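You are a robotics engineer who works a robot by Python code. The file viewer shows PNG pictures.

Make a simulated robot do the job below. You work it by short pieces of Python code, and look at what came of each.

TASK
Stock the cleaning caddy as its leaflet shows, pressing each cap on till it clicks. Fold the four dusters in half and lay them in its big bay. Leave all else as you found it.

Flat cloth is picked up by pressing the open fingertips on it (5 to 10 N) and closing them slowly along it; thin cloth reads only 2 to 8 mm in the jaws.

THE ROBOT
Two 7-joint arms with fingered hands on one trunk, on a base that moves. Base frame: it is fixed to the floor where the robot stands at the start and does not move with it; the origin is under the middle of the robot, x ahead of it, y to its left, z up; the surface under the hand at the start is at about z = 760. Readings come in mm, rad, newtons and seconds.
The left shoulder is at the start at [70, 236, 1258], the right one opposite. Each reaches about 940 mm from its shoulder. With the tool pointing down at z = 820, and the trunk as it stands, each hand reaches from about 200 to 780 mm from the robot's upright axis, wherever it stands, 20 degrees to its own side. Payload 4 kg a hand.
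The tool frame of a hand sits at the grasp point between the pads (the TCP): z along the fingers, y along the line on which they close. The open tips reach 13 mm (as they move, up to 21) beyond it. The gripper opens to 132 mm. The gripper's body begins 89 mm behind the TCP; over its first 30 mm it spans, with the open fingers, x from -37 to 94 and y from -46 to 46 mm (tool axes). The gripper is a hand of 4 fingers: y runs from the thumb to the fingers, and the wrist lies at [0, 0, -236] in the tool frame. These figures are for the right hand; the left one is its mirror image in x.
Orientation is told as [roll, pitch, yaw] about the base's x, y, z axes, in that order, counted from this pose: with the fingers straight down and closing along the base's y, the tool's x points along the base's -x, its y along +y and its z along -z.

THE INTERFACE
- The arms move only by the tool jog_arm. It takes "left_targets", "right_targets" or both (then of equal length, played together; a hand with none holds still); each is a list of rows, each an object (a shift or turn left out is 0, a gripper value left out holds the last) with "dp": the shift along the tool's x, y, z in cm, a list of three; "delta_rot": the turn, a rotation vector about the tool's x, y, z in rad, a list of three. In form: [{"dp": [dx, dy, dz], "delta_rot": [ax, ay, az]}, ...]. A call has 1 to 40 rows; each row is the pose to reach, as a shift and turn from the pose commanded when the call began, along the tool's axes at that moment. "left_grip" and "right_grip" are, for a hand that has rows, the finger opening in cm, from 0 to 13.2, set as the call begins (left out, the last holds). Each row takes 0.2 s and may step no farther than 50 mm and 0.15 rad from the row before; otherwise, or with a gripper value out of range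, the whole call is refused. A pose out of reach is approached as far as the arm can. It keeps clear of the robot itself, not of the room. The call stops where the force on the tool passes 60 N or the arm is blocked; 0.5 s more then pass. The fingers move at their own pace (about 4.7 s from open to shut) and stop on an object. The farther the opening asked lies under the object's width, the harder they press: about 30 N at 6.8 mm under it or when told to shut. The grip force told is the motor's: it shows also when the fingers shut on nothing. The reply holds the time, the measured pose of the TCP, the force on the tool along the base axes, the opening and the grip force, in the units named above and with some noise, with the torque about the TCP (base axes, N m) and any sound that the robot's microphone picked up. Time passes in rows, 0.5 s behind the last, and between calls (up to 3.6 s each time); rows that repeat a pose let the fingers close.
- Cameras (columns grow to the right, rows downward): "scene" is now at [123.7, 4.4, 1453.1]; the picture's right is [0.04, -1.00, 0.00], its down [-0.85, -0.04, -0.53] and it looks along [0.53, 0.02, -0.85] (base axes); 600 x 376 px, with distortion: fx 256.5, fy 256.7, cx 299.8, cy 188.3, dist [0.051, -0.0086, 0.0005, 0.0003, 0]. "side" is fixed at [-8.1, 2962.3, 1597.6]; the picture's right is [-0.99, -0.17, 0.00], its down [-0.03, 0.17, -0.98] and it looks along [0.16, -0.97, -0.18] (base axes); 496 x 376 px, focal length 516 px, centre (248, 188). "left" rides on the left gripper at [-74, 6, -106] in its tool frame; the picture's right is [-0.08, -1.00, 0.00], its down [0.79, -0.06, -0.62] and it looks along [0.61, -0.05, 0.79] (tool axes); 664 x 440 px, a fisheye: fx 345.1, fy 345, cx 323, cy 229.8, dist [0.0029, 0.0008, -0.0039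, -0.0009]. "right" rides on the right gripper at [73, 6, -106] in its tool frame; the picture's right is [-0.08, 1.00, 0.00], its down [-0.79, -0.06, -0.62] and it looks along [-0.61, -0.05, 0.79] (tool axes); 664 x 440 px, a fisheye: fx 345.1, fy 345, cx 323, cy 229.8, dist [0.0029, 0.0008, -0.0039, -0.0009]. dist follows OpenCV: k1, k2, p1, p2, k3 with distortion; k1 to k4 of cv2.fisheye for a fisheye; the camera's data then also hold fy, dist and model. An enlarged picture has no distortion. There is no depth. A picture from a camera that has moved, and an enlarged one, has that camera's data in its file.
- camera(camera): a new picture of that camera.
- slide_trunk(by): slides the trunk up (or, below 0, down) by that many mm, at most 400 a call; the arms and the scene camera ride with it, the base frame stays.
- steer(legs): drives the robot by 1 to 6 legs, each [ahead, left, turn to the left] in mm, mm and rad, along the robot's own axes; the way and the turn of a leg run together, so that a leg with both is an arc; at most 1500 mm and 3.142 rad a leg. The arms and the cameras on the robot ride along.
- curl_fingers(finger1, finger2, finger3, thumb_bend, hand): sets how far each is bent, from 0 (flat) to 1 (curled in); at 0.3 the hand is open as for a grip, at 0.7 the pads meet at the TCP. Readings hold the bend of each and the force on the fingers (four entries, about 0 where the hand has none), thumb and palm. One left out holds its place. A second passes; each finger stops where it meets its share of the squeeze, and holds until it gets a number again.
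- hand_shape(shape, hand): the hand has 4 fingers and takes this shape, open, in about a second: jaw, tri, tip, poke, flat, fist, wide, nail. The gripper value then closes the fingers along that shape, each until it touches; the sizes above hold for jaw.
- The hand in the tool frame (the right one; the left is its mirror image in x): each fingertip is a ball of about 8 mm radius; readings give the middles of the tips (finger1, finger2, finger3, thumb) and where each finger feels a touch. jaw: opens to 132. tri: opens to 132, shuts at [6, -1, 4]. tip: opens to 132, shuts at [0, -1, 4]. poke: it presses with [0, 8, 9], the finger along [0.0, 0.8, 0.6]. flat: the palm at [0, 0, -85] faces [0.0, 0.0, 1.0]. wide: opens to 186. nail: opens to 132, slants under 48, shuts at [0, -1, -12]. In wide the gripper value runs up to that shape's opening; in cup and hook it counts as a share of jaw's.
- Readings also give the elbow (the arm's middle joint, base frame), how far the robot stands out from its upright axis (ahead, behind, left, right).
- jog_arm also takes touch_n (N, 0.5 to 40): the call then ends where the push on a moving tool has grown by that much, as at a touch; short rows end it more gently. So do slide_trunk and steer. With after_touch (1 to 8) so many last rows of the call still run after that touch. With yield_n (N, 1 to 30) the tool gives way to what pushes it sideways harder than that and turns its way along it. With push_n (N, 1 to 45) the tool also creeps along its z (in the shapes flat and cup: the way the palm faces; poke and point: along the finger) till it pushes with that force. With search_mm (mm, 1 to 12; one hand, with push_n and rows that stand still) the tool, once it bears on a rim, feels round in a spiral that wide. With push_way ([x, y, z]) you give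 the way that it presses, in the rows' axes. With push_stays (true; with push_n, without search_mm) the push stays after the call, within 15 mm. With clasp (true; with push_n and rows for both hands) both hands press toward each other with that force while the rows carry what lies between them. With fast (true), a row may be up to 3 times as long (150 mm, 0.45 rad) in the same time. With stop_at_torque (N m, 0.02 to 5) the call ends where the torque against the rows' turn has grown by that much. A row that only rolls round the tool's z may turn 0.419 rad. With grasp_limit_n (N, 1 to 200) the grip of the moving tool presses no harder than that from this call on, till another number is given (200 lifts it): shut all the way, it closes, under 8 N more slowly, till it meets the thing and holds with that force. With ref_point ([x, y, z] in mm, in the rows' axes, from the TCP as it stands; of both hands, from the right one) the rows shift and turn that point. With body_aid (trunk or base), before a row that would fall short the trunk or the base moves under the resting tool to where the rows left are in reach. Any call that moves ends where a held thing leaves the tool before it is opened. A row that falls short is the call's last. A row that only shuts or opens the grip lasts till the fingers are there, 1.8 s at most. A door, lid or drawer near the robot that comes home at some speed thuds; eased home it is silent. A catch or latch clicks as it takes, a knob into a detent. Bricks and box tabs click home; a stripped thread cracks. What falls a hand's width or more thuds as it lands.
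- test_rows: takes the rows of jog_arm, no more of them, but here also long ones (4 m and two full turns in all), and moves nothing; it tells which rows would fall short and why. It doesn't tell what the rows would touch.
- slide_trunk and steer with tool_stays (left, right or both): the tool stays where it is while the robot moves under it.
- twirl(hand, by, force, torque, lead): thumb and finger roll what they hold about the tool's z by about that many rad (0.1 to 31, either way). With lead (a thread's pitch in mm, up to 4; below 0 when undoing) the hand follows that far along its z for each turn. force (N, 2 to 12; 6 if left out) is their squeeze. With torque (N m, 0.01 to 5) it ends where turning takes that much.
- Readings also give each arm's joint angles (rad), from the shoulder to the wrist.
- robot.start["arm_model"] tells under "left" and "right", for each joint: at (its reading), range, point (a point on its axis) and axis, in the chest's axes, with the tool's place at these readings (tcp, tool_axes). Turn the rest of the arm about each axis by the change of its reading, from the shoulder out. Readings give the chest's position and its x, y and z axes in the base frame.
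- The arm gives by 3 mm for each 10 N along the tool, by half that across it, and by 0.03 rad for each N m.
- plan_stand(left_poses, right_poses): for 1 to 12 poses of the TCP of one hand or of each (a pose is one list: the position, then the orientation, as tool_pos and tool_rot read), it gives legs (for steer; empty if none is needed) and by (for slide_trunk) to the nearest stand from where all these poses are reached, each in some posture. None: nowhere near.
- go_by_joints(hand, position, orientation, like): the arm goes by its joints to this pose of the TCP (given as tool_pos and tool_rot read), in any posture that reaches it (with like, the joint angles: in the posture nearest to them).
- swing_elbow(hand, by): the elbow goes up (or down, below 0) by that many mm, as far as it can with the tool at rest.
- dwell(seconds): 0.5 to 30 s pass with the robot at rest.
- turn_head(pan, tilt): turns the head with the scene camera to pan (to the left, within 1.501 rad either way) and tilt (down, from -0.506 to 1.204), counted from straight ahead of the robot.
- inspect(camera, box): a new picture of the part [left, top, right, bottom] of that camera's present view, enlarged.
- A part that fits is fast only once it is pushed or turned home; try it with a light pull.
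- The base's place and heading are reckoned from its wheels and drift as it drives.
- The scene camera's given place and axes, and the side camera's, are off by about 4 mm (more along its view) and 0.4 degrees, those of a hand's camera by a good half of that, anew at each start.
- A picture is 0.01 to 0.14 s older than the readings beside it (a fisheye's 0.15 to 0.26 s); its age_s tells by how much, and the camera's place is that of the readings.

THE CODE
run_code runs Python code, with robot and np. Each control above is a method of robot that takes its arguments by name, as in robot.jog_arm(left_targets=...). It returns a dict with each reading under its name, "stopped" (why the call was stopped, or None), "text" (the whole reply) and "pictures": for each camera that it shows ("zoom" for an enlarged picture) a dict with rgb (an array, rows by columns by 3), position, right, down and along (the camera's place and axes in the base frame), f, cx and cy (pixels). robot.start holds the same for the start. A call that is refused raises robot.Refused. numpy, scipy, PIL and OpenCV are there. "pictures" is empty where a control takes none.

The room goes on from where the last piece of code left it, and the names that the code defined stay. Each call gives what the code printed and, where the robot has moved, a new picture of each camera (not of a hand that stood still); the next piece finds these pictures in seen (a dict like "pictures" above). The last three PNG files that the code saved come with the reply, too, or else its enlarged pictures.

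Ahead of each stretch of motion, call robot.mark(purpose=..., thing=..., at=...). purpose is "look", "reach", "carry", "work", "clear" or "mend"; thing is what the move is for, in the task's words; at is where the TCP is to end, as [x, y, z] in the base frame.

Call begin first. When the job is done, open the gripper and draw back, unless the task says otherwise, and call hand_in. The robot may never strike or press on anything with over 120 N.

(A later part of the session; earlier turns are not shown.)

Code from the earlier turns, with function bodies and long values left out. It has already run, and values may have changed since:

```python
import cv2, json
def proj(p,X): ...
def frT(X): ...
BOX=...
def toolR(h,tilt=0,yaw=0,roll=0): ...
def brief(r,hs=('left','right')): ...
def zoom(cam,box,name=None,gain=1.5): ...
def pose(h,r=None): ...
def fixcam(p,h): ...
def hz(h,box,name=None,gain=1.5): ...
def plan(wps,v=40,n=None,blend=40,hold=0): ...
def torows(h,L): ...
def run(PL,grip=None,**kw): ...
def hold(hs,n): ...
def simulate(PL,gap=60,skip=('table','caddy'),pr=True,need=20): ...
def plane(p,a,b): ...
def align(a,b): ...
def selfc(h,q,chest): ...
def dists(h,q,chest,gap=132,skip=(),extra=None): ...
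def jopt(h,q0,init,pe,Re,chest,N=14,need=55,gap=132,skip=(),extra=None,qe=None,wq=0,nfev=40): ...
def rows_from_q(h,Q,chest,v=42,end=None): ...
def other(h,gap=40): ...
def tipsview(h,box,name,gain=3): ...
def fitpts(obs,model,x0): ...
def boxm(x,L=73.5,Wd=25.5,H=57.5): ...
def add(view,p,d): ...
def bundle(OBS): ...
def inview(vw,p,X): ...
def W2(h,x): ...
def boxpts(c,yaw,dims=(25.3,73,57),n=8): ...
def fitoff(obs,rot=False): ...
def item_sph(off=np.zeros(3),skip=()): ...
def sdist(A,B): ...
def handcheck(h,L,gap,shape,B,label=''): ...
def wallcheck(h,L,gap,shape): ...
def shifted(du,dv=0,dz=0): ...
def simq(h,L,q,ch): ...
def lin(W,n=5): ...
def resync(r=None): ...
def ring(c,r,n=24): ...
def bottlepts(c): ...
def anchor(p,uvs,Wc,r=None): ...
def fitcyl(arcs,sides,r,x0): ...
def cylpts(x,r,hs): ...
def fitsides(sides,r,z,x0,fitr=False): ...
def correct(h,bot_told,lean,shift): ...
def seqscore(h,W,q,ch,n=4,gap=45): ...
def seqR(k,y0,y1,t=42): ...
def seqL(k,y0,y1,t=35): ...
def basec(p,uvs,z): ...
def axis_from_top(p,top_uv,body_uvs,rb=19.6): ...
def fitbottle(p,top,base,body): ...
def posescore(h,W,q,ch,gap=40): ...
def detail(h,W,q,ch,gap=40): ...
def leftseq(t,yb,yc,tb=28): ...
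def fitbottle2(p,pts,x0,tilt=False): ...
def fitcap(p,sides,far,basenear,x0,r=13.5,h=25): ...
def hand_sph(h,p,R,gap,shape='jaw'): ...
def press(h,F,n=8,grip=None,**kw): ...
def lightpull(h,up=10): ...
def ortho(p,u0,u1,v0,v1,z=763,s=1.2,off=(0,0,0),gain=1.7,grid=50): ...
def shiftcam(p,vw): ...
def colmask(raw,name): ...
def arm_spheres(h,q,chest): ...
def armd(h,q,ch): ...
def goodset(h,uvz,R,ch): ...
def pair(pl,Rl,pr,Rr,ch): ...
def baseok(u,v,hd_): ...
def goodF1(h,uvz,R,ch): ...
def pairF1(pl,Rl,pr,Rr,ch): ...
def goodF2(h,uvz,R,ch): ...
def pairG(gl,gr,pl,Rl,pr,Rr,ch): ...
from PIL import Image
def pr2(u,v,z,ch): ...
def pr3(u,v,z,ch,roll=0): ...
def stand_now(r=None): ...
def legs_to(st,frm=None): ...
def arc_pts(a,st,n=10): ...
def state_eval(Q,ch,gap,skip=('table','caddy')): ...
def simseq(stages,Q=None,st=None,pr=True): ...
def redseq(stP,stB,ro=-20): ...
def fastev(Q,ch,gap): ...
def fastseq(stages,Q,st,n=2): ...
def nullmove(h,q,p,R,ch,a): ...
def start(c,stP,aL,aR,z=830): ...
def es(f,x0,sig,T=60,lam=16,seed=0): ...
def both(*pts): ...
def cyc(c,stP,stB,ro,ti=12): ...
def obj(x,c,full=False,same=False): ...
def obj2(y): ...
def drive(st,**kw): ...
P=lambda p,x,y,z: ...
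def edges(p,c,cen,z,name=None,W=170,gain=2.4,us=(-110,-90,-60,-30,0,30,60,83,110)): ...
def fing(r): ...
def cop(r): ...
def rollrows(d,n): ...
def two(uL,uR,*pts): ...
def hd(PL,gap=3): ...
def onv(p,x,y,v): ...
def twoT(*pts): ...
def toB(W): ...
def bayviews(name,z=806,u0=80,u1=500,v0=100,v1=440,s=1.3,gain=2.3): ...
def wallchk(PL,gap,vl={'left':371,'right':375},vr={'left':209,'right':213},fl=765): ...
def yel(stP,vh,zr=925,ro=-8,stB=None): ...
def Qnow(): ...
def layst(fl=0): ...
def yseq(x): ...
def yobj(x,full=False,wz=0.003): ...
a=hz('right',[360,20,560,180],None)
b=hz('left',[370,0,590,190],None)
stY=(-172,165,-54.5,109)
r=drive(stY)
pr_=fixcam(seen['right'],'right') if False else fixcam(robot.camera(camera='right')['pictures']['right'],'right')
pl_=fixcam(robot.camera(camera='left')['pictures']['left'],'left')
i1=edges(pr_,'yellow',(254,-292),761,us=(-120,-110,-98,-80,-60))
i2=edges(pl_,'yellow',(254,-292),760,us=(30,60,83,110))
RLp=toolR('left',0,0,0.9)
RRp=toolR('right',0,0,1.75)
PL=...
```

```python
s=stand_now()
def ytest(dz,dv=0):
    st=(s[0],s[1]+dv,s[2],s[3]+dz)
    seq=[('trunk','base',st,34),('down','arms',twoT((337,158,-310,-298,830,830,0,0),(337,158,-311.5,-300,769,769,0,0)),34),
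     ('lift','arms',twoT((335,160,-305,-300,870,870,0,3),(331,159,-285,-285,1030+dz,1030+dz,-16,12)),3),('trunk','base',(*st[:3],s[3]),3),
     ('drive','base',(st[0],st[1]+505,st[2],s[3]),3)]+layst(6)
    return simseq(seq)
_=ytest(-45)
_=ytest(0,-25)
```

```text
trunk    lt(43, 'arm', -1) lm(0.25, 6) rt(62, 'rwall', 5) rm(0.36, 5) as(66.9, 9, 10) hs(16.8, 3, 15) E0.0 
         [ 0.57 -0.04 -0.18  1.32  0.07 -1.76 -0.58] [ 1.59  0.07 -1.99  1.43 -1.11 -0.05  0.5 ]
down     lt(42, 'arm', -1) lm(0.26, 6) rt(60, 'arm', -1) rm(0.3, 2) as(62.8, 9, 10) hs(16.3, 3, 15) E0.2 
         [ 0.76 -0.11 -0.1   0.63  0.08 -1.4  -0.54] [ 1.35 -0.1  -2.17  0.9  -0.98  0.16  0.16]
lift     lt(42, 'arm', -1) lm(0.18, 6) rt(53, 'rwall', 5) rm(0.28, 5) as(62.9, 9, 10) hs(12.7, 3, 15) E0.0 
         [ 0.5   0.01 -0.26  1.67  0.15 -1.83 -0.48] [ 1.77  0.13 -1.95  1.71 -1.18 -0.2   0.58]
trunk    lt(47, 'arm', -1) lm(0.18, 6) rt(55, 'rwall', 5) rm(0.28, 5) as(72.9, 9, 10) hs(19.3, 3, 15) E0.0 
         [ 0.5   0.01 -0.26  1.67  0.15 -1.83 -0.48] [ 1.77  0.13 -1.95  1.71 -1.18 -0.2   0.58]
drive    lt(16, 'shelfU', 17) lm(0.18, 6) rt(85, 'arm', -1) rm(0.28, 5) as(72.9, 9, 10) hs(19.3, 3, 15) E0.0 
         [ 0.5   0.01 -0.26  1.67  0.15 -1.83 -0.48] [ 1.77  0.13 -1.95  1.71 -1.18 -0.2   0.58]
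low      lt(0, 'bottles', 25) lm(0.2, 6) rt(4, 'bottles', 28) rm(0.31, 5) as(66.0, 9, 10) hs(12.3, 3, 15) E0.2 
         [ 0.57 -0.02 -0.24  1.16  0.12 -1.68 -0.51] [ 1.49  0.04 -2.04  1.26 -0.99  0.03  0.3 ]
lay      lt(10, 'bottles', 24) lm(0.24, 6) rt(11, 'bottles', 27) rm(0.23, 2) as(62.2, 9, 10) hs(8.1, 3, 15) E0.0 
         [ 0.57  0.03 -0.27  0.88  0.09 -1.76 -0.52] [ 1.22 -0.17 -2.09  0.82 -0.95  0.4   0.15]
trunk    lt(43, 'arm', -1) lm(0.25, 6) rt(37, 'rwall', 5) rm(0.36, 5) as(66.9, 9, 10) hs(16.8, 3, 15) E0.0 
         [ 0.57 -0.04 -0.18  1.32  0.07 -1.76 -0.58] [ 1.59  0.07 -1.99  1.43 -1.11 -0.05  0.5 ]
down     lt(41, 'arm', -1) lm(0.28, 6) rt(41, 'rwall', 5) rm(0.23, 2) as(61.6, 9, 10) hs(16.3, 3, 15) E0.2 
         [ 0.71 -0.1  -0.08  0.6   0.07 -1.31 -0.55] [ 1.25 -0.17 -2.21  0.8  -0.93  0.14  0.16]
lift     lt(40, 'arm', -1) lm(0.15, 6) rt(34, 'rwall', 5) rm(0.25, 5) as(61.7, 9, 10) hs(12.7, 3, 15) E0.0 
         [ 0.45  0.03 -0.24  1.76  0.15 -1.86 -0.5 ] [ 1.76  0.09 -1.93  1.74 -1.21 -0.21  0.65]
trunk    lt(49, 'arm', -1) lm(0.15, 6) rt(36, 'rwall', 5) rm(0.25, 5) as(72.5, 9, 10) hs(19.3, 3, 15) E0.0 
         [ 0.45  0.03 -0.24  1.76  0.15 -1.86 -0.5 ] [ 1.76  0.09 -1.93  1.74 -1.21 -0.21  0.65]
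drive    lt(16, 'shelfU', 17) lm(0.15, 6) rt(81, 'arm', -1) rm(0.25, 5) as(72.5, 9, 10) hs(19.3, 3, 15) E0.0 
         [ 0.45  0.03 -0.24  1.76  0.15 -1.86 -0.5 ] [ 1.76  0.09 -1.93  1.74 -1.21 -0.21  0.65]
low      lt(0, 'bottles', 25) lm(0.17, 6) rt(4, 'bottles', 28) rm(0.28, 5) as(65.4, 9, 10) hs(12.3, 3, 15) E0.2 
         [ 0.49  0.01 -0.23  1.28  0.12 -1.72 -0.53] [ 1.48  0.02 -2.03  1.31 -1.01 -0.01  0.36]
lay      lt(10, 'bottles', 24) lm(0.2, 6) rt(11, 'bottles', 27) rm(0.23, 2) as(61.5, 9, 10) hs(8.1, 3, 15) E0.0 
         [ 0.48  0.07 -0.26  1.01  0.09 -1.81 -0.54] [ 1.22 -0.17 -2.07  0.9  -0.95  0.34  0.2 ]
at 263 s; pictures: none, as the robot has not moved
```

```python
def trunk(by,**kw):
    r=robot.slide_trunk(by=float(by),**kw); brief(r); resync(r); print(np.round(stand_now(),1)); return r
robot.mark(purpose='reach',thing='yellow duster',at=frT([337,-311,772]).tolist())
r=trunk(-45)
PL=plan({'left':[(frT([337,-310,820]),RLp),(frT([337,-311.5,777.5]),RLp)],'right':[(frT([158,-298,820]),RRp),(frT([158,-300,778.5]),RRp)]},v=32,blend=30)
simulate(PL,36,need=30); print(hd(PL,36))
r=run(PL,{'left':36,'right':36})
r=run(hold(['left','right'],6),push_n=7); _=cop(r); fing(r)
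```

```text
t=264.4 stopped=None base=[-183.0, 145.7, -0.877]
 left T[ 341.4 -290.8  894.1] rot[ 0.086  0.105 -3.133] F[-0.2 -0.5 -0.3] gap 21.0 gf 0.1 q[ 0.57 -0.04 -0.17  1.32  0.02 -1.76 -0.54]
 right T[ 163.9 -275.9  892.9] rot[-0.084 -0.103  0.007] F[ 0.  -0.3  0.1] gap 20.2 gf 0.1 q[ 1.58  0.07 -1.99  1.43 -1.11 -0.05  0.49] ['stops so far: 1']
[-168.4  155.5  -54.9   65.9]
 sim left 7 rows clear (61, 'rwall', 18, 4) margin (0.27, 6, 0) err 0.1 q [ 0.77 -0.11 -0.11  0.64  0.04 -1.43 -0.5 ]
 sim right 7 rows clear (65, 'rwall', 5, 0) margin (0.31, 2, 6) err 0.0 q [ 1.37 -0.09 -2.15  0.9  -1.    0.19  0.15]
[15, 15, 15, 15, 15, 15, 15]
t=266.4 stopped=None base=[-183.1, 145.7, -0.877]
 left T[ 336.3 -312.   776.4] rot[-0.017  0.004 -3.063] F[ 0.1 -0.7 -0.2] gap 36.2 gf 0.1 q[ 0.76 -0.11 -0.12  0.68  0.04 -1.45 -0.49]
 right T[ 158.1 -299.9  777.6] rot[0.03  0.    0.077] F[-0.3  0.2 -0.1] gap 34.2 gf 0.0 q[ 1.36 -0.07 -2.12  0.93 -1.01  0.16  0.15] ["left joints allow a turn about the tool's z of: [3.316, -4.189]", "right joints allow a turn about the tool's z of: [4.538, -3.491]", 'stops so far: 1']
    left off target [-0.7 -0.5 -1.1] clear [('rwall', 62, 18), ('chest', 96, 4)]
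    right off target [ 0.1  0.1 -0.9] clear [('rwall', 73, 27), ('chest', 152, 4)]
t=268.1 stopped=None base=[-183.1, 145.7, -0.877]
 left T[ 336.2 -313.   772.6] rot[-0.014 -0.001 -3.067] F[-1.6  0.2  7.4] gap 35.6 gf 0.1 q[ 0.78 -0.11 -0.11  0.62  0.03 -1.42 -0.49]
 right T[ 157.9 -300.8  774.6] rot[ 0.024 -0.002  0.075] F[-1.3 -0.2  6.1] gap 36.0 gf 0.0 q[ 1.35 -0.08 -2.13  0.91 -1.    0.16  0.14] ["left joints allow a turn about the tool's z of: [3.142, -4.014]", "right joints allow a turn about the tool's z of: [4.538, -3.491]", 'stops so far: 1']
    left off target [-0.8 -1.5 -4.9] clear [('rwall', 61, 18), ('chest', 99, 4)]
    right off target [-0.1 -0.8 -3.9] clear [('rwall', 72, 27), ('chest', 151, 4)]
   left F [-1.6  0.3  7.4] cop v -7 u 2
   right F [-1.3 -0.1  6.1] cop v -25 u 14
   left ff [0.0, 0.0, 0.0, 0.1, 0.0, 0.0] tips [[-22.6, 25.2, 4.9], [0.0, 25.3, 5.5], [23.3, 24.9, 4.8], [-0.6, -27.7, 3.0]] mean [-0.8, -0.08, 5.27]
   right ff [0.1, 0.0, 0.1, 0.0, 0.1, 0.0] tips [[23.3, 26.5, 4.7], [-0.4, 26.8, 4.6], [-22.9, 25.3, 5.2], [0.1, -26.9, 4.3]] mean [-1.12, -0.22, 5.1]
at 268 s; pictures: scene, right, left, side
```

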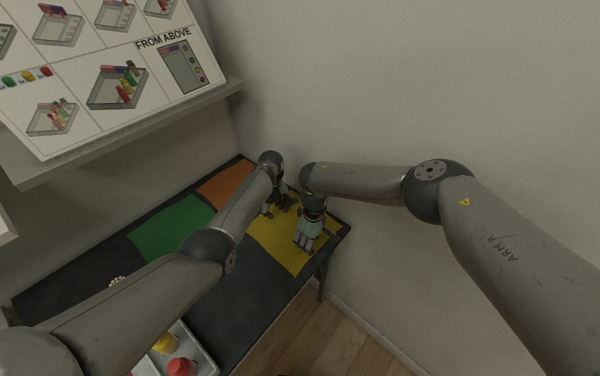

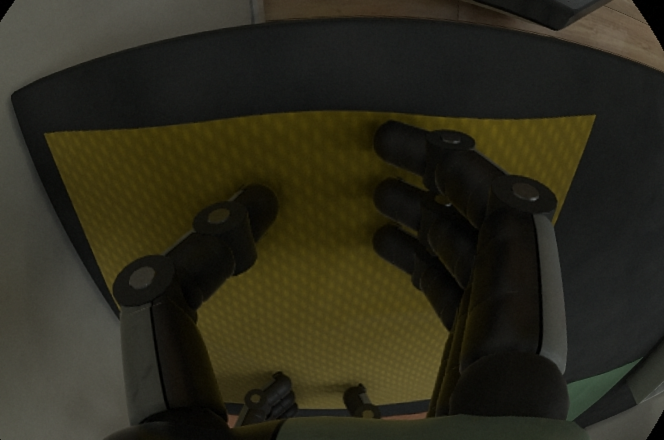

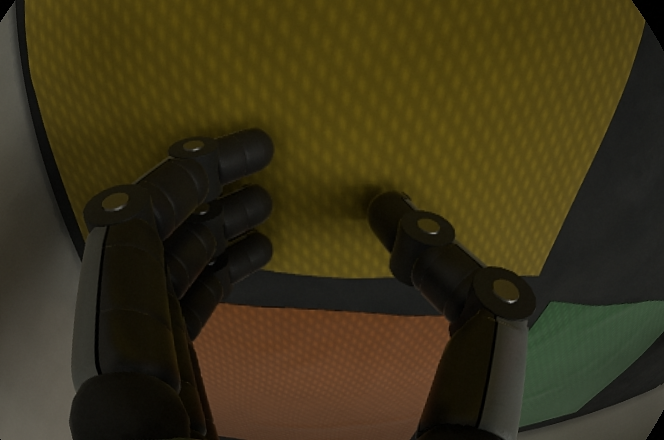

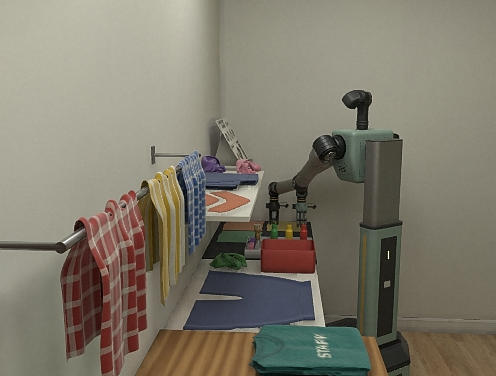

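```python
robot.mark(purpose='work',thing='yellow duster',at=frT([337,-311,772]).tolist())
r=run(rollrows({'left':0.0,'right':-0.014},7),{'left':13,'right':13},push_n=6.5); _=cop(r); fing(r)
a=hz('right',[220,90,430,300],None); b=hz('left',[210,110,430,330],None)
Image.fromarray(np.clip(np.hstack([a['rgb'],b['rgb']]).astype(float)*2.4,0,255).astype(np.uint8)).save('a.png')
```

```text
t=269.6 stopped=stopped in row 5 (right hand): the held thing left the tool; the commanded pose is now the measured one base=[-183.0, 145.7, -0.875]
 left T[ 337.  -314.8  772. ] rot[-0.01   0.003 -3.068] F[ 0.  -0.7 -0.2] gap 10.0 gf 11.8 q[ 0.77 -0.11 -0.12  0.64  0.03 -1.42 -0.49]
 right T[ 158.8 -300.   773.5] rot[0.026 0.002 0.077] F[-0.6  0.3  0.9] gap 15.0 gf 11.4 q[ 1.35 -0.08 -2.13  0.91 -1.    0.16  0.14] ["left joints allow a turn about the tool's z of: [3.142, -4.189]", "right joints allow a turn about the tool's z of: [4.538, -3.491]", 'stops so far: 1', 'stopped in row 5 (right hand): the held thing left the tool; the commanded pose is now the measured one']
    left off target [ 0.9 -1.9 -0.6] clear [('rwall', 61, 18), ('chest', 98, 4)]
    right off target [ 0.9  0.8 -1.1] clear [('rwall', 75, 27), ('chest', 151, 4)]
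   left F [-0.1 -0.7 -0.2] cop v 120 u -0
   right F [-0.6  0.3  0.9] cop v -37 u 35
   left ff [0.1, 0.0, 0.0, 0.0, 0.1, 0.0] tips [[-23.4, 10.0, 3.5], [-0.6, 10.1, 4.2], [23.2, 10.5, 2.6], [0.7, -5.1, -1.5]] mean [-0.28, -3.89, 5.77]
   right ff [0.1, 0.0, 0.0, 0.1, 0.1, 0.0] tips [[23.3, 13.6, 4.7], [-0.6, 13.8, 3.7], [-23.2, 12.7, 4.1], [-0.4, -12.4, 2.6]] mean [-0.82, 2.1, 5.75]
at 270 s; pictures: scene, right, left, side, a.png
```

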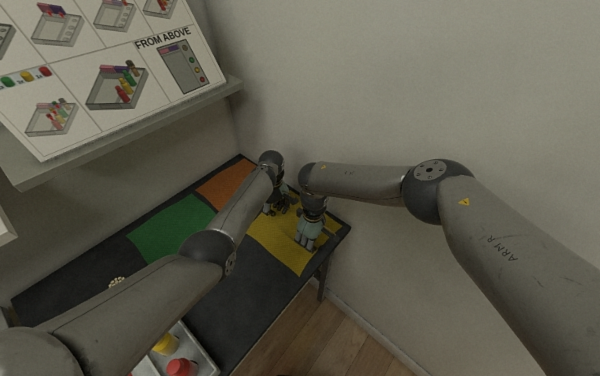

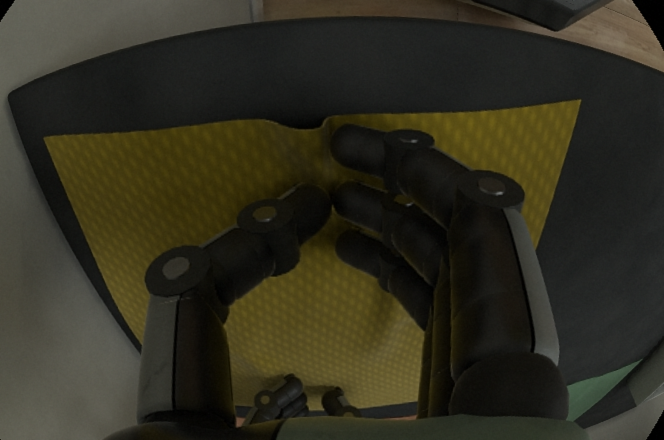

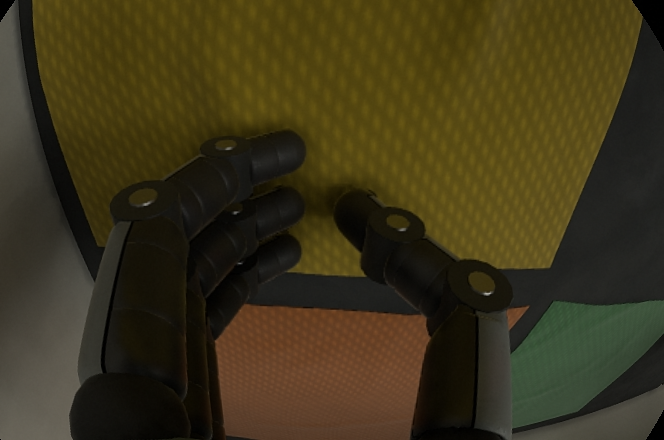

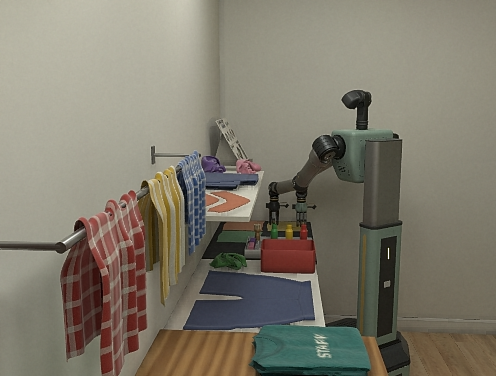

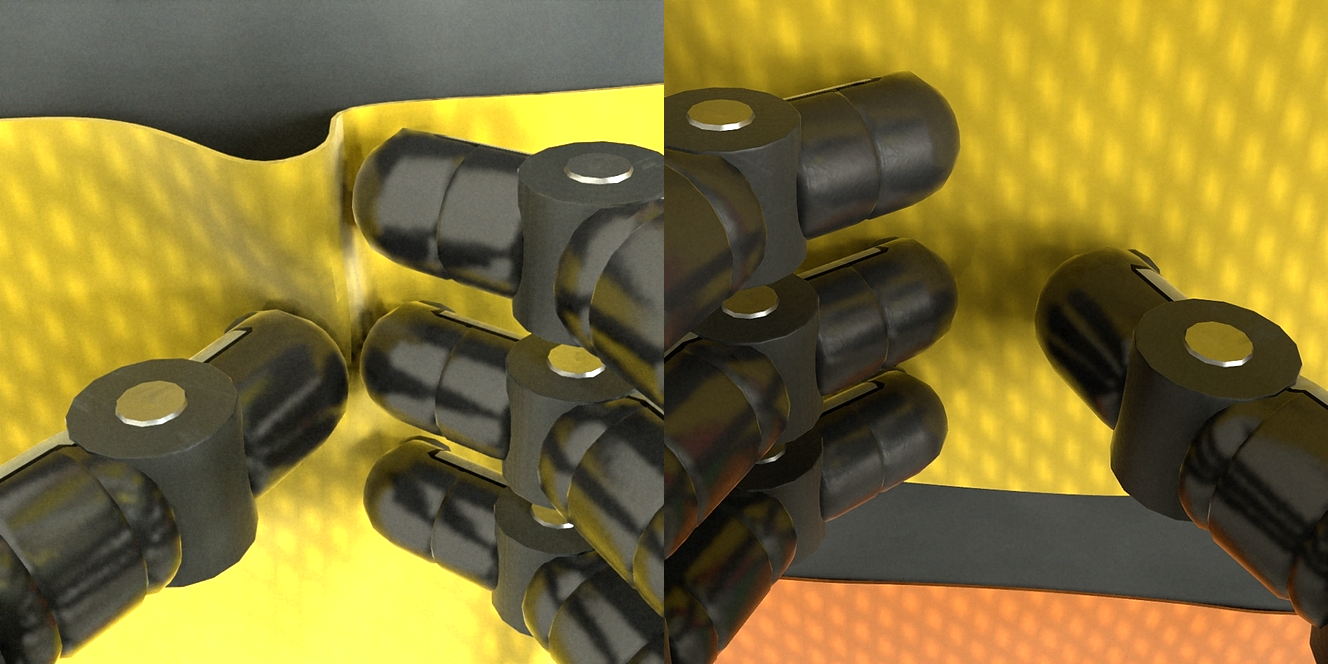

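```python
def cams():
    return fixcam(robot.camera(camera='right')['pictures']['right'],'right'),fixcam(robot.camera(camera='left')['pictures']['left'],'left')
pr_,pl_=cams()
print('right'); i1=edges(pr_,'yellow',(254,-305),760.5,us=(-120,-110,-98,-80))
print('left'); i2=edges(pl_,'yellow',(254,-305),759.5,us=(0,30,50,83,110))
Image.fromarray(np.hstack([i1,i2])).save('a.png')
```

```text
right
  u 174: v -293.0 .. -301.0 mid -297.0 w 8.0
  v -405: u 354.5 .. 389.0
  v -305: u 179.5 .. 407.5
left
  u 254: v -185.0 .. -435.0 mid -310.0 w 250.0
  u 284: v -186.5 .. -435.0 mid -310.8 w 248.5
  u 304: v -187.0 .. -433.0 mid -310.0 w 246.0
  u 337: v -185.5 .. -431.0 mid -308.2 w 245.5
  u 364: v -181.5 .. -430.5 mid -306.0 w 249.0
  v -405: u 254.0 .. 352.5
  v -305: u 260.0 .. 382.0
  v -205: u 230.0 .. 409.5
at 270 s; pictures: a.png
```

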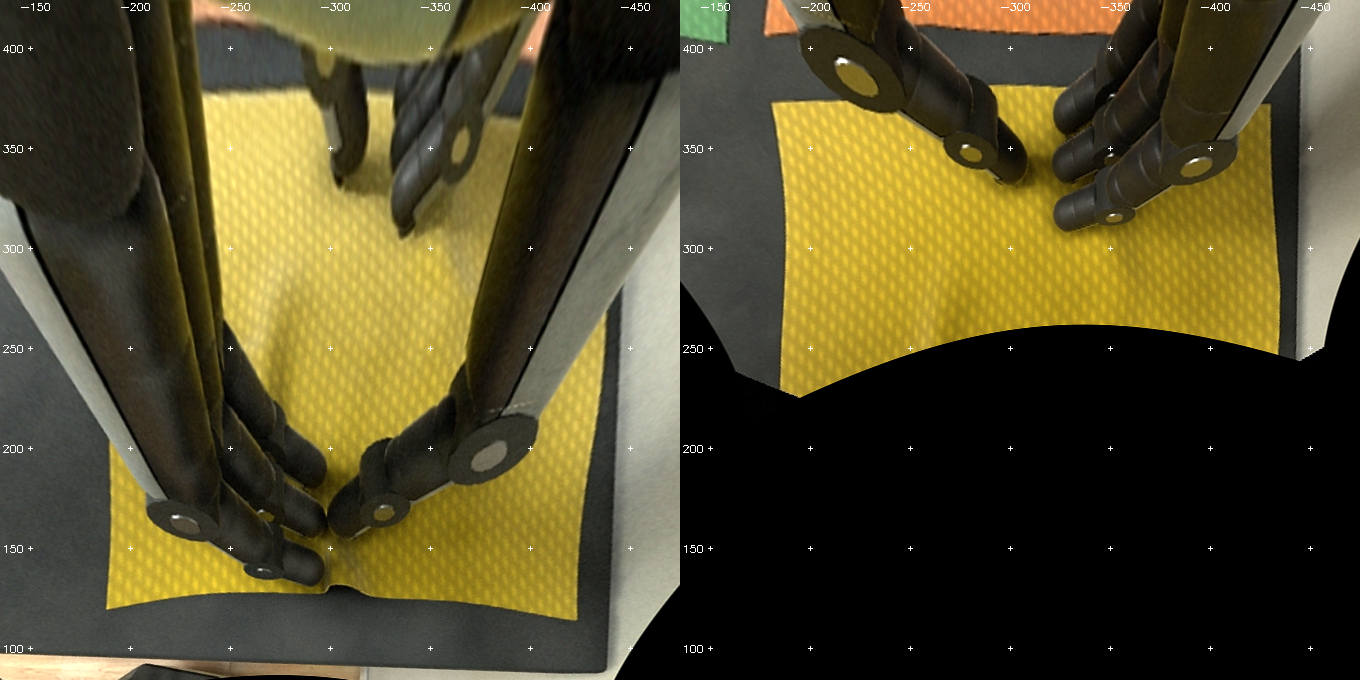

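```python
resync()
RLp=toolR('left',0,0,0.45); RRp=toolR('right',0,0,1.9)
robot.mark(purpose='mend',thing='yellow duster',at=frT([337,-308.5,772]).tolist())
PL={'left':[(frT([337,v,z]),RLp) for v,z in zip(np.linspace(-314,-308.5,8),(777,780,781,781,781,780,778.5,777))],
    'right':[(frT([158.5,v,z]),RRp) for v,z in zip(np.linspace(-300.5,-304.5,8),(778,781,782,782,782,781,779.5,778))]}
r=run(PL,{'left':52,'right':52},grasp_limit_n=28)
r=run(hold(['left','right'],6),push_n=9); _=cop(r); fing(r)
```

```text
t=272.3 stopped=None base=[-183.0, 145.7, -0.877]
 left T[ 336.8 -308.6  777.9] rot[-0.012  0.002 -3.059] F[ 0.  -0.7 -0.3] gap 52.0 gf 0.1 q[ 0.73 -0.1  -0.12  0.72  0.04 -1.47 -0.49]
 right T[ 158.2 -303.8  777.6] rot[ 0.031 -0.005  0.077] F[-0.1  0.3  0. ] gap 51.6 gf 0.1 q[ 1.36 -0.07 -2.12  0.92 -1.    0.16  0.14] ["left joints allow a turn about the tool's z of: [3.316, -4.189]", "right joints allow a turn about the tool's z of: [4.538, -3.491]", 'stops so far: 1']
    left off target [-0.2 -0.1  0.9] clear [('rwall', 63, 24), ('chest', 92, 4)]
    right off target [-0.3  0.7 -0.4] clear [('rwall', 67, 27), ('chest', 153, 4)]
t=273.7 stopped=None base=[-183.1, 145.7, -0.875]
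 left T[ 336.6 -309.4  772.3] rot[-0.004  0.003 -3.059] F[-0.9  2.2 10.2] gap 51.6 gf 0.1 q[ 0.74 -0.1  -0.11  0.68  0.03 -1.43 -0.49]
 right T[ 158.8 -304.2  774.1] rot[ 0.026 -0.007  0.075] F[-1.2 -0.7  8.3] gap 52.0 gf 0.1 q[ 1.35 -0.08 -2.13  0.89 -1.    0.17  0.12] ["left joints allow a turn about the tool's z of: [3.316, -4.189]", "right joints allow a turn about the tool's z of: [4.712, -3.491]", 'stops so far: 1']
    left off target [-0.4 -0.9 -4.7] clear [('rwall', 63, 24), ('chest', 94, 4)]
    right off target [ 0.3  0.3 -3.9] clear [('rwall', 67, 27), ('chest', 151, 4)]
   left F [-0.7  2.3 10.2] cop v -17 u 3
   right F [-1.3 -0.6  8.3] cop v -23 u -4
   left ff [0.1, 0.0, 0.0, 0.1, 0.0, 0.0] tips [[-23.0, 33.3, 5.1], [0.3, 32.8, 4.7], [22.9, 33.1, 4.7], [-0.2, -36.2, 3.5]] mean [-0.12, 0.35, 5.78]
   right ff [0.1, 0.0, 0.0, 0.0, 0.1, 0.0] tips [[22.7, 33.2, 4.5], [-0.1, 33.5, 5.2], [-23.3, 33.5, 4.6], [-0.6, -35.7, 2.6]] mean [-0.86, -0.36, 6.48]
at 274 s; pictures: scene, right, left, side
```

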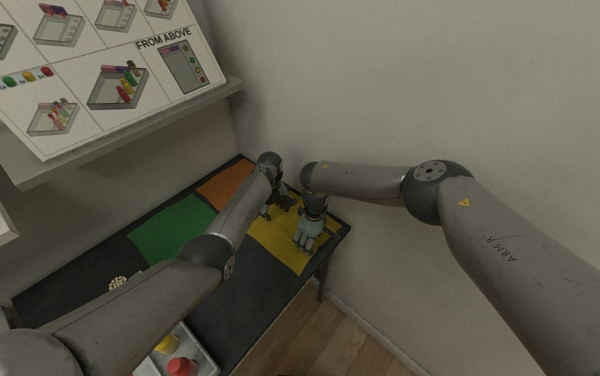

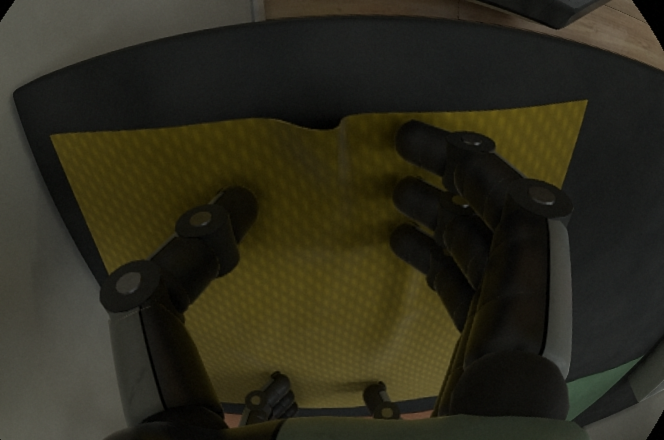

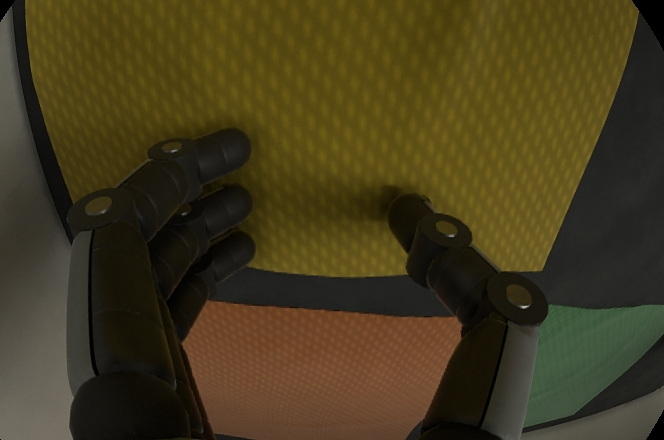

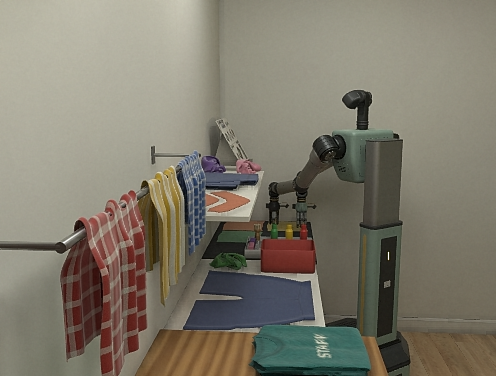

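```python
robot.mark(purpose='work',thing='yellow duster',at=frT([337,-309,772]).tolist())
r=run(rollrows({'left':-0.010,'right':0.0},9),{'left':13,'right':13},push_n=8.5); _=cop(r); fing(r)
def pinchview(g=2.4):
    a=hz('right',[220,90,430,300],None); b=hz('left',[210,110,430,330],None)
    Image.fromarray(np.clip(np.hstack([a['rgb'],b['rgb']]).astype(float)*g,0,255).astype(np.uint8)).save('a.png')
pinchview()
```

```text
t=276.2 stopped=None base=[-183.0, 145.7, -0.877]
 left T[ 336.9 -311.3  771.4] rot[ 0.012  0.003 -3.061] F[-0.4 -4.  10.7] gap 6.8 gf 1.2 q[ 0.74 -0.1  -0.11  0.69  0.03 -1.42 -0.49]
 right T[ 159.1 -302.7  772.5] rot[ 0.033 -0.007  0.079] F[-0.4  2.4 11.7] gap 7.0 gf 1.6 q[ 1.34 -0.09 -2.13  0.88 -1.    0.18  0.12] ["left joints allow a turn about the tool's z of: [3.316, -4.189]", "right joints allow a turn about the tool's z of: [4.712, -3.491]", 'stops so far: 1']
    left off target [ 0.3 -1.9 -0.9] clear [('rwall', 67, 24), ('chest', 93, 4)]
    right off target [ 0.3  1.5 -1.6] clear [('rwall', 74, 27), ('chest', 150, 4)]
   left F [-0.7 -4.  10.7] cop v 1 u 2
   right F [-0.2  2.4 11.7] cop v 7 u 2
   left ff [0.0, 0.2, 0.0, 0.0, 0.0, 0.0] tips [[-23.4, 5.5, 3.2], [0.5, 8.8, 4.3], [23.5, 5.0, 4.3], [-0.4, -11.8, 2.6]] mean [0.03, -1.59, 7.61]
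   right ff [0.0, 0.8, 0.0, 0.0, 0.0, 0.0] tips [[22.9, 5.7, 3.6], [-0.4, 7.9, 3.9], [-22.6, 4.2, 3.4], [0.3, -9.8, 1.4]] mean [-0.78, 0.43, 8.73]
at 276 s; pictures: scene, right, left, side, a.png
```

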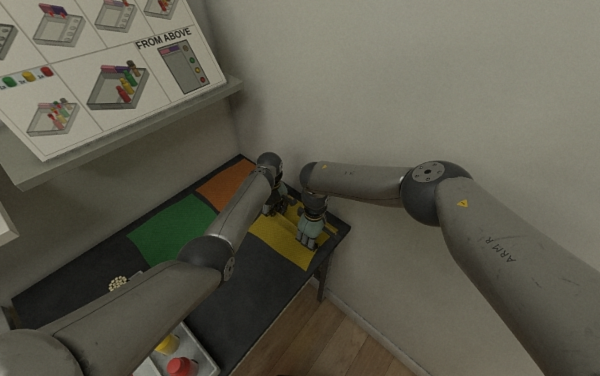

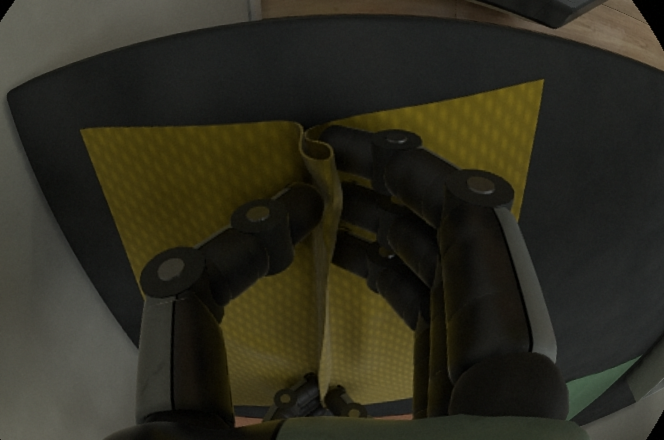

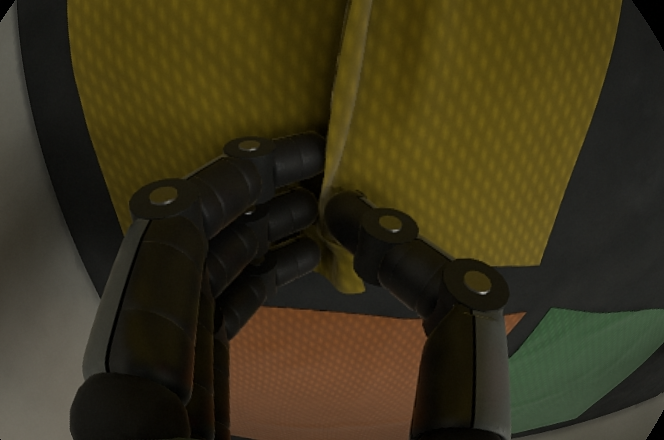

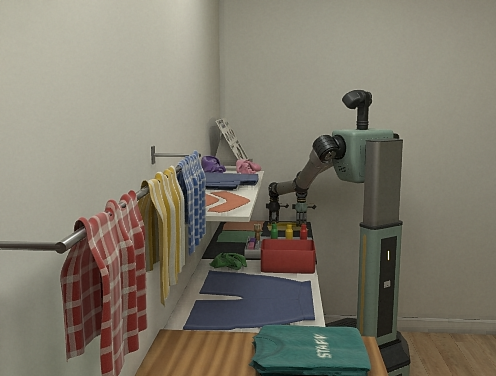

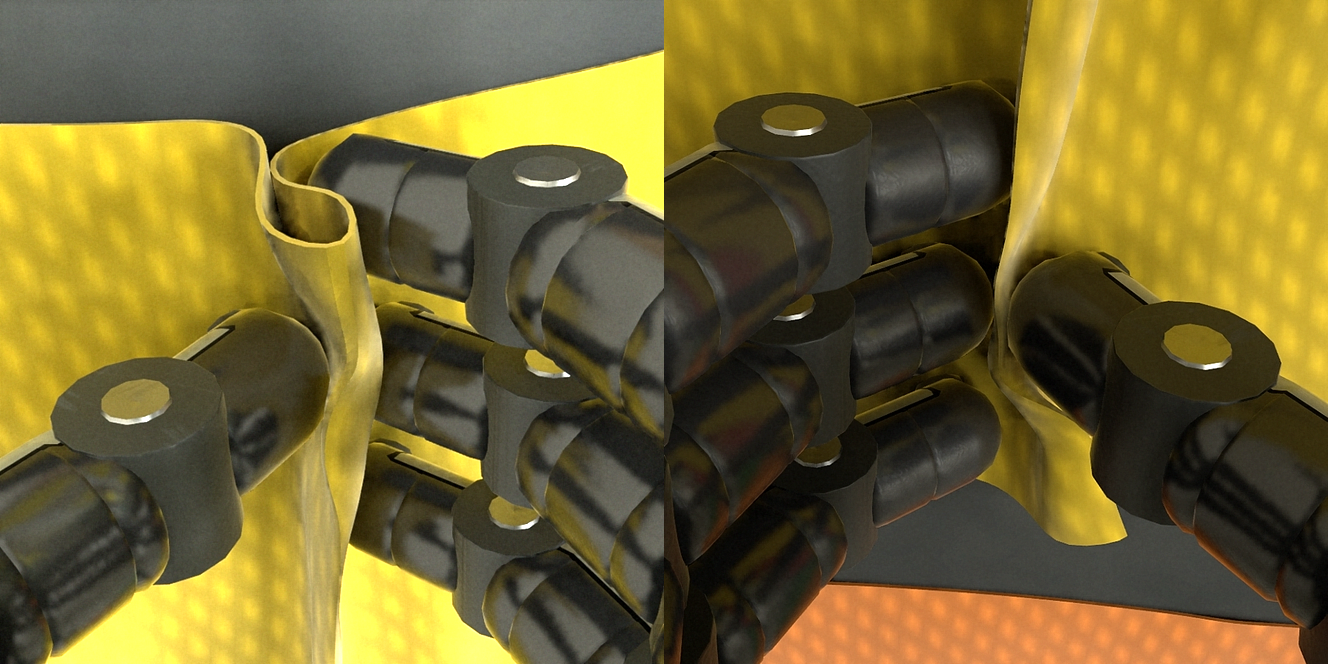

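```python
def halves(c,cen,name='a.png'):
    pr_,pl_=cams(); ims=[]
    for p,z,us in ((pr_,760.5,(-128,-120,-110,-100)),(pl_,759.5,(30,50,70,83,100,110))):
        im,raw,UU,VV=ortho(p,cen[0]-170,cen[0]+170,cen[1]-170,cen[1]+170,z=z,s=2,gain=2.4); ims.append(im)
        hsv=cv2.cvtColor(raw,cv2.COLOR_RGB2HSV); H,S,V=[hsv[...,i].astype(int) for i in range(3)]
        m={'orange':(H>=5)&(H<19),'yellow':(H>=19)&(H<35),'green':(H>45)&(H<85)}[c]&(S>140)&(V>70)
        for du in us:
            i=int((170-du)*2); row=np.where(m[i,50:-50])[0]+50
            if len(row): print('  u %.0f: v %.1f .. %.1f mid %.1f w %.1f'%(UU[i,0],VV[0,row[0]],VV[0,row[-1]],(VV[0,row[0]]+VV[0,row[-1]])/2,VV[0,row[0]]-VV[0,row[-1]]))
    Image.fromarray(np.hstack(ims)).save(name)
halves('yellow',(254,-305))
```

```text
u 126: v -213.5 .. -401.0 mid -307.2 w 187.5
  u 134: v -213.0 .. -401.0 mid -307.0 w 188.0
  u 144: v -213.0 .. -401.5 mid -307.2 w 188.5
  u 154: v -212.5 .. -402.0 mid -307.2 w 189.5
  u 284: v -200.5 .. -412.5 mid -306.5 w 212.0
  u 304: v -200.0 .. -411.0 mid -305.5 w 211.0
  u 324: v -199.5 .. -409.0 mid -304.2 w 209.5
  u 337: v -196.0 .. -407.5 mid -301.8 w 211.5
  u 354: v -193.0 .. -407.0 mid -300.0 w 214.0
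  u 364: v -190.5 .. -407.0 mid -298.8 w 216.5
at 276 s; pictures: a.png
```

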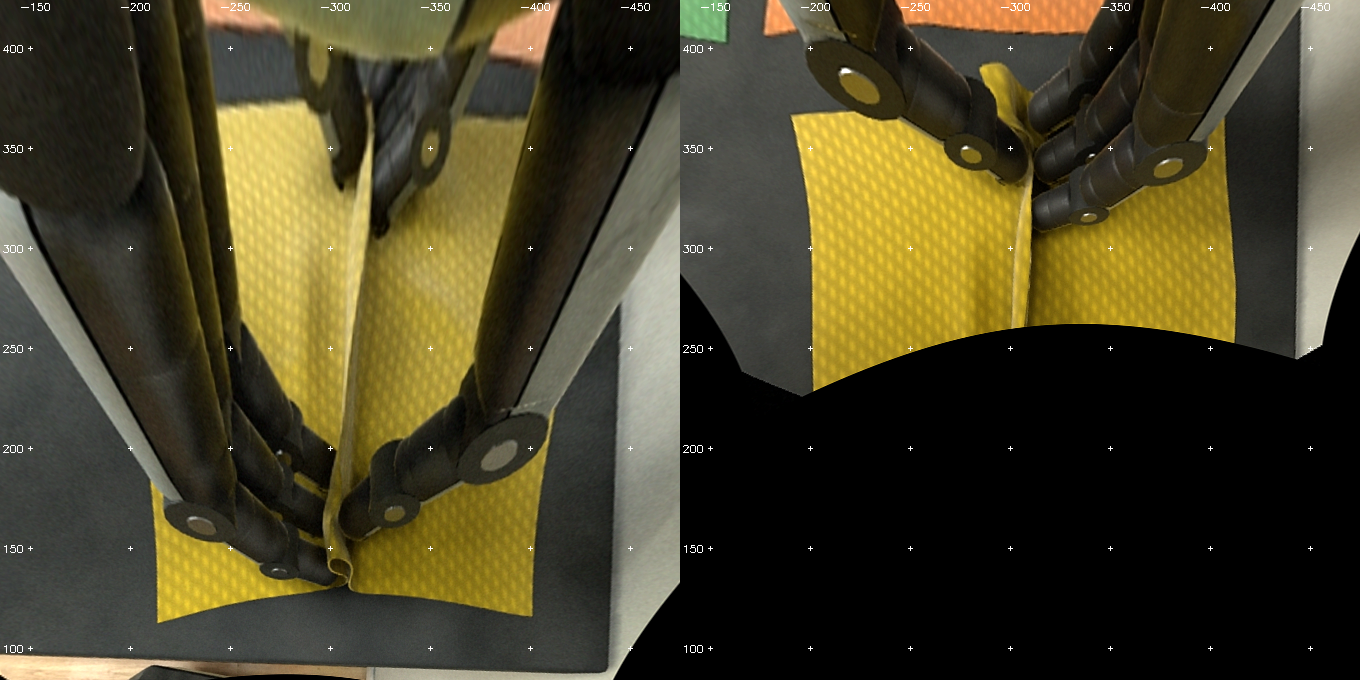

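```python
r=run(hold(['left','right'],4),{'left':0,'right':0},grasp_limit_n=12); fing(r)
PL=plan(toB(twoT((336.5,160,-309,-304,800,801,0,0),(335,161,-303,-300,870,872,-3,3),(329,156,-285,-285,968,972,-16,12))),v=24,blend=30)
simulate(PL,5,need=30); print(hd(PL))
robot.mark(purpose='carry',thing='yellow duster',at=frT([329,-285,1022]).tolist())
r=run(PL); fing(r)
```

```text
t=277.7 stopped=None base=[-183.0, 145.7, -0.877]
 left T[ 336.9 -311.2  771.3] rot[ 0.012  0.003 -3.061] F[-0.4 -4.  10.3] gap 4.2 gf 12.3 q[ 0.74 -0.1  -0.11  0.69  0.03 -1.42 -0.49]
 right T[ 159.  -302.5  772.5] rot[ 0.035 -0.005  0.08 ] F[-0.3  3.4 11.7] gap 4.0 gf 12.6 q[ 1.34 -0.09 -2.13  0.88 -1.    0.18  0.12] ["left joints allow a turn about the tool's z of: [3.316, -4.189]", "right joints allow a turn about the tool's z of: [4.712, -3.491]", 'stops so far: 1']
    left off target [ 0.   0.1 -0.1] clear [('rwall', 67, 24), ('chest', 93, 4)]
    right off target [-0.1  0.2  0. ] clear [('rwall', 74, 27), ('chest', 150, 4)]
   left ff [0.0, 0.2, 0.0, 0.1, 0.0, 0.1] tips [[-23.5, 2.3, 3.4], [0.5, 8.8, 4.3], [23.0, -0.2, 1.7], [0.9, -8.6, 0.9]] mean [-0.15, -4.0, 10.33]
   right ff [0.0, 2.9, 0.0, 0.1, 0.0, 0.0] tips [[23.0, 2.1, 3.5], [-0.4, 7.9, 3.9], [-22.5, 1.2, 3.4], [-0.2, -7.2, 1.3]] mean [-0.48, 3.26, 11.97]
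 sim left 11 rows clear (67, 'rwall', 24, 0) margin (0.23, 6, 10) err 0.1 q [ 0.48 -0.   -0.23  1.65  0.06 -1.78 -0.42]
 sim right 11 rows clear (53, 'rwall', 5, 9) margin (0.28, 5, 10) err 0.0 q [ 1.73  0.13 -1.94  1.69 -1.19 -0.23  0.56]
[13, 12, 11, 11, 11, 12, 14, 16, 18, 20, 21]
t=280.4 stopped=None base=[-183.0, 145.7, -0.877]
 left T[ 328.5 -283.1  961.9] rot[ 0.27   0.199 -3.001] F[-1.  -0.6 -0.4] gap 0.0 gf 11.3 q[ 0.47  0.   -0.24  1.66  0.05 -1.78 -0.4 ]
 right T[ 155.9 -285.4  966.8] rot[-0.288 -0.194  0.14 ] F[ 0.6  0.2 -0.2] gap 2.8 gf 12.3 q[ 1.71  0.14 -1.93  1.7  -1.2  -0.26  0.56] ["left joints allow a turn about the tool's z of: [3.142, -4.189]", "right joints allow a turn about the tool's z of: [2.443, -3.84]", 'stops so far: 1']
    left off target [-0.5  1.9 -6.1] clear [('chest', 70, 4), ('bottles', 96, 5)]
    right off target [-0.1 -0.4 -5.2] clear [('rwall', 51, 5), ('chest', 177, 4)]
   left ff [0.0, 0.0, 0.0, 0.0, 0.1, 0.1] tips [[-22.9, 0.0, 2.7], [0.3, 8.0, 6.2], [22.8, -2.9, 2.2], [0.9, -8.5, 1.6]] mean None
   right ff [0.1, 0.0, 0.0, 0.0, 0.1, 0.0] tips [[23.0, 2.1, 3.5], [-0.5, 9.6, 4.6], [-22.5, 1.2, 3.4], [0.1, -6.6, 1.0]] mean None
at 281 s; pictures: scene, right, left, side
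```

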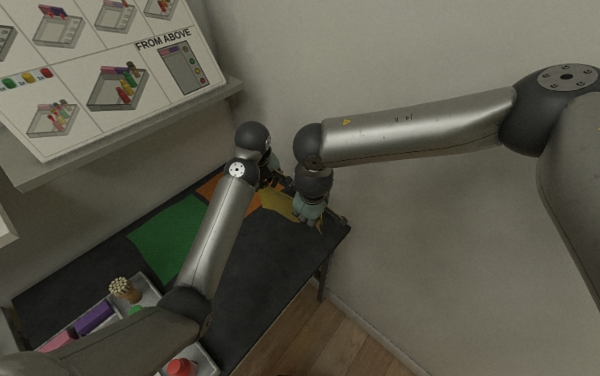

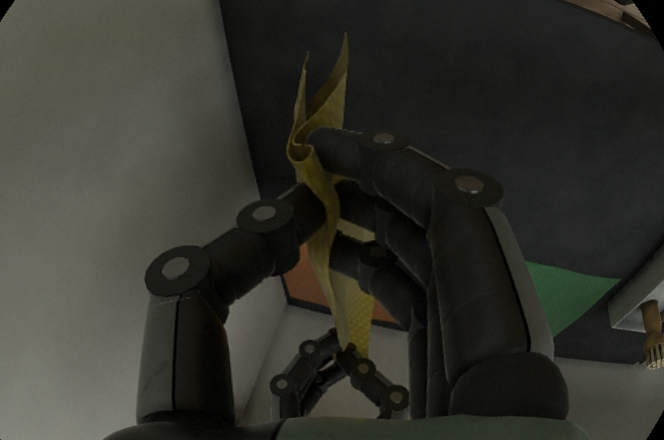

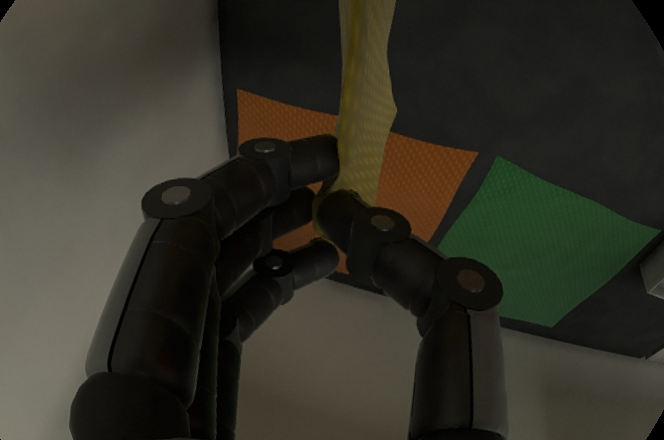

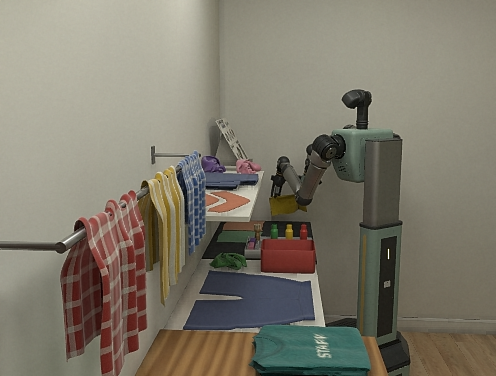

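```python
def sideprof(c,v,box=[245,170,330,235],name='b.png'):
    pz=zoom('side',box,name,2.2); raw=np.clip(pz['rgb']*2.2,0,255).astype(np.uint8); m=colmask(raw,c); ys,xs_=np.where(m)
    for x in np.linspace(xs_.min()+3,xs_.max()-3,9).astype(int):
        k=np.where(m[:,x])[0]; print(onv(pz,x,k.max(),v),onv(pz,x,k.min(),v))
    print(proj(pz,[pose('left')[0],pose('right')[0]]))
sideprof('yellow',-284)
b=hz('right',[240,20,420,200],None); c=hz('left',[250,80,430,300],None)
Image.fromarray(np.clip(np.hstack([b['rgb'],c['rgb']]).astype(float)*3,0,255).astype(np.uint8)).save('a.png')
```

```text
[ 371. -284.  915.] [ 371. -284.  949.]
[ 341. -284.  835.] [ 342. -284.  959.]
[ 311. -284.  845.] [ 312. -284.  965.]
[ 282. -284.  850.] [ 284. -284.  967.]
[ 253. -284.  848.] [ 254. -284.  971.]
[ 224. -284.  853.] [ 226. -284.  974.]
[ 195. -284.  874.] [ 195. -284.  918.]
[ 166. -284.  873.] [ 167. -284.  901.]
[ 136. -284.  863.] [ 137. -284.  895.]
[[183.352 151.457]
 [340.726 149.276]]
at 281 s; pictures: b.png, a.png
```

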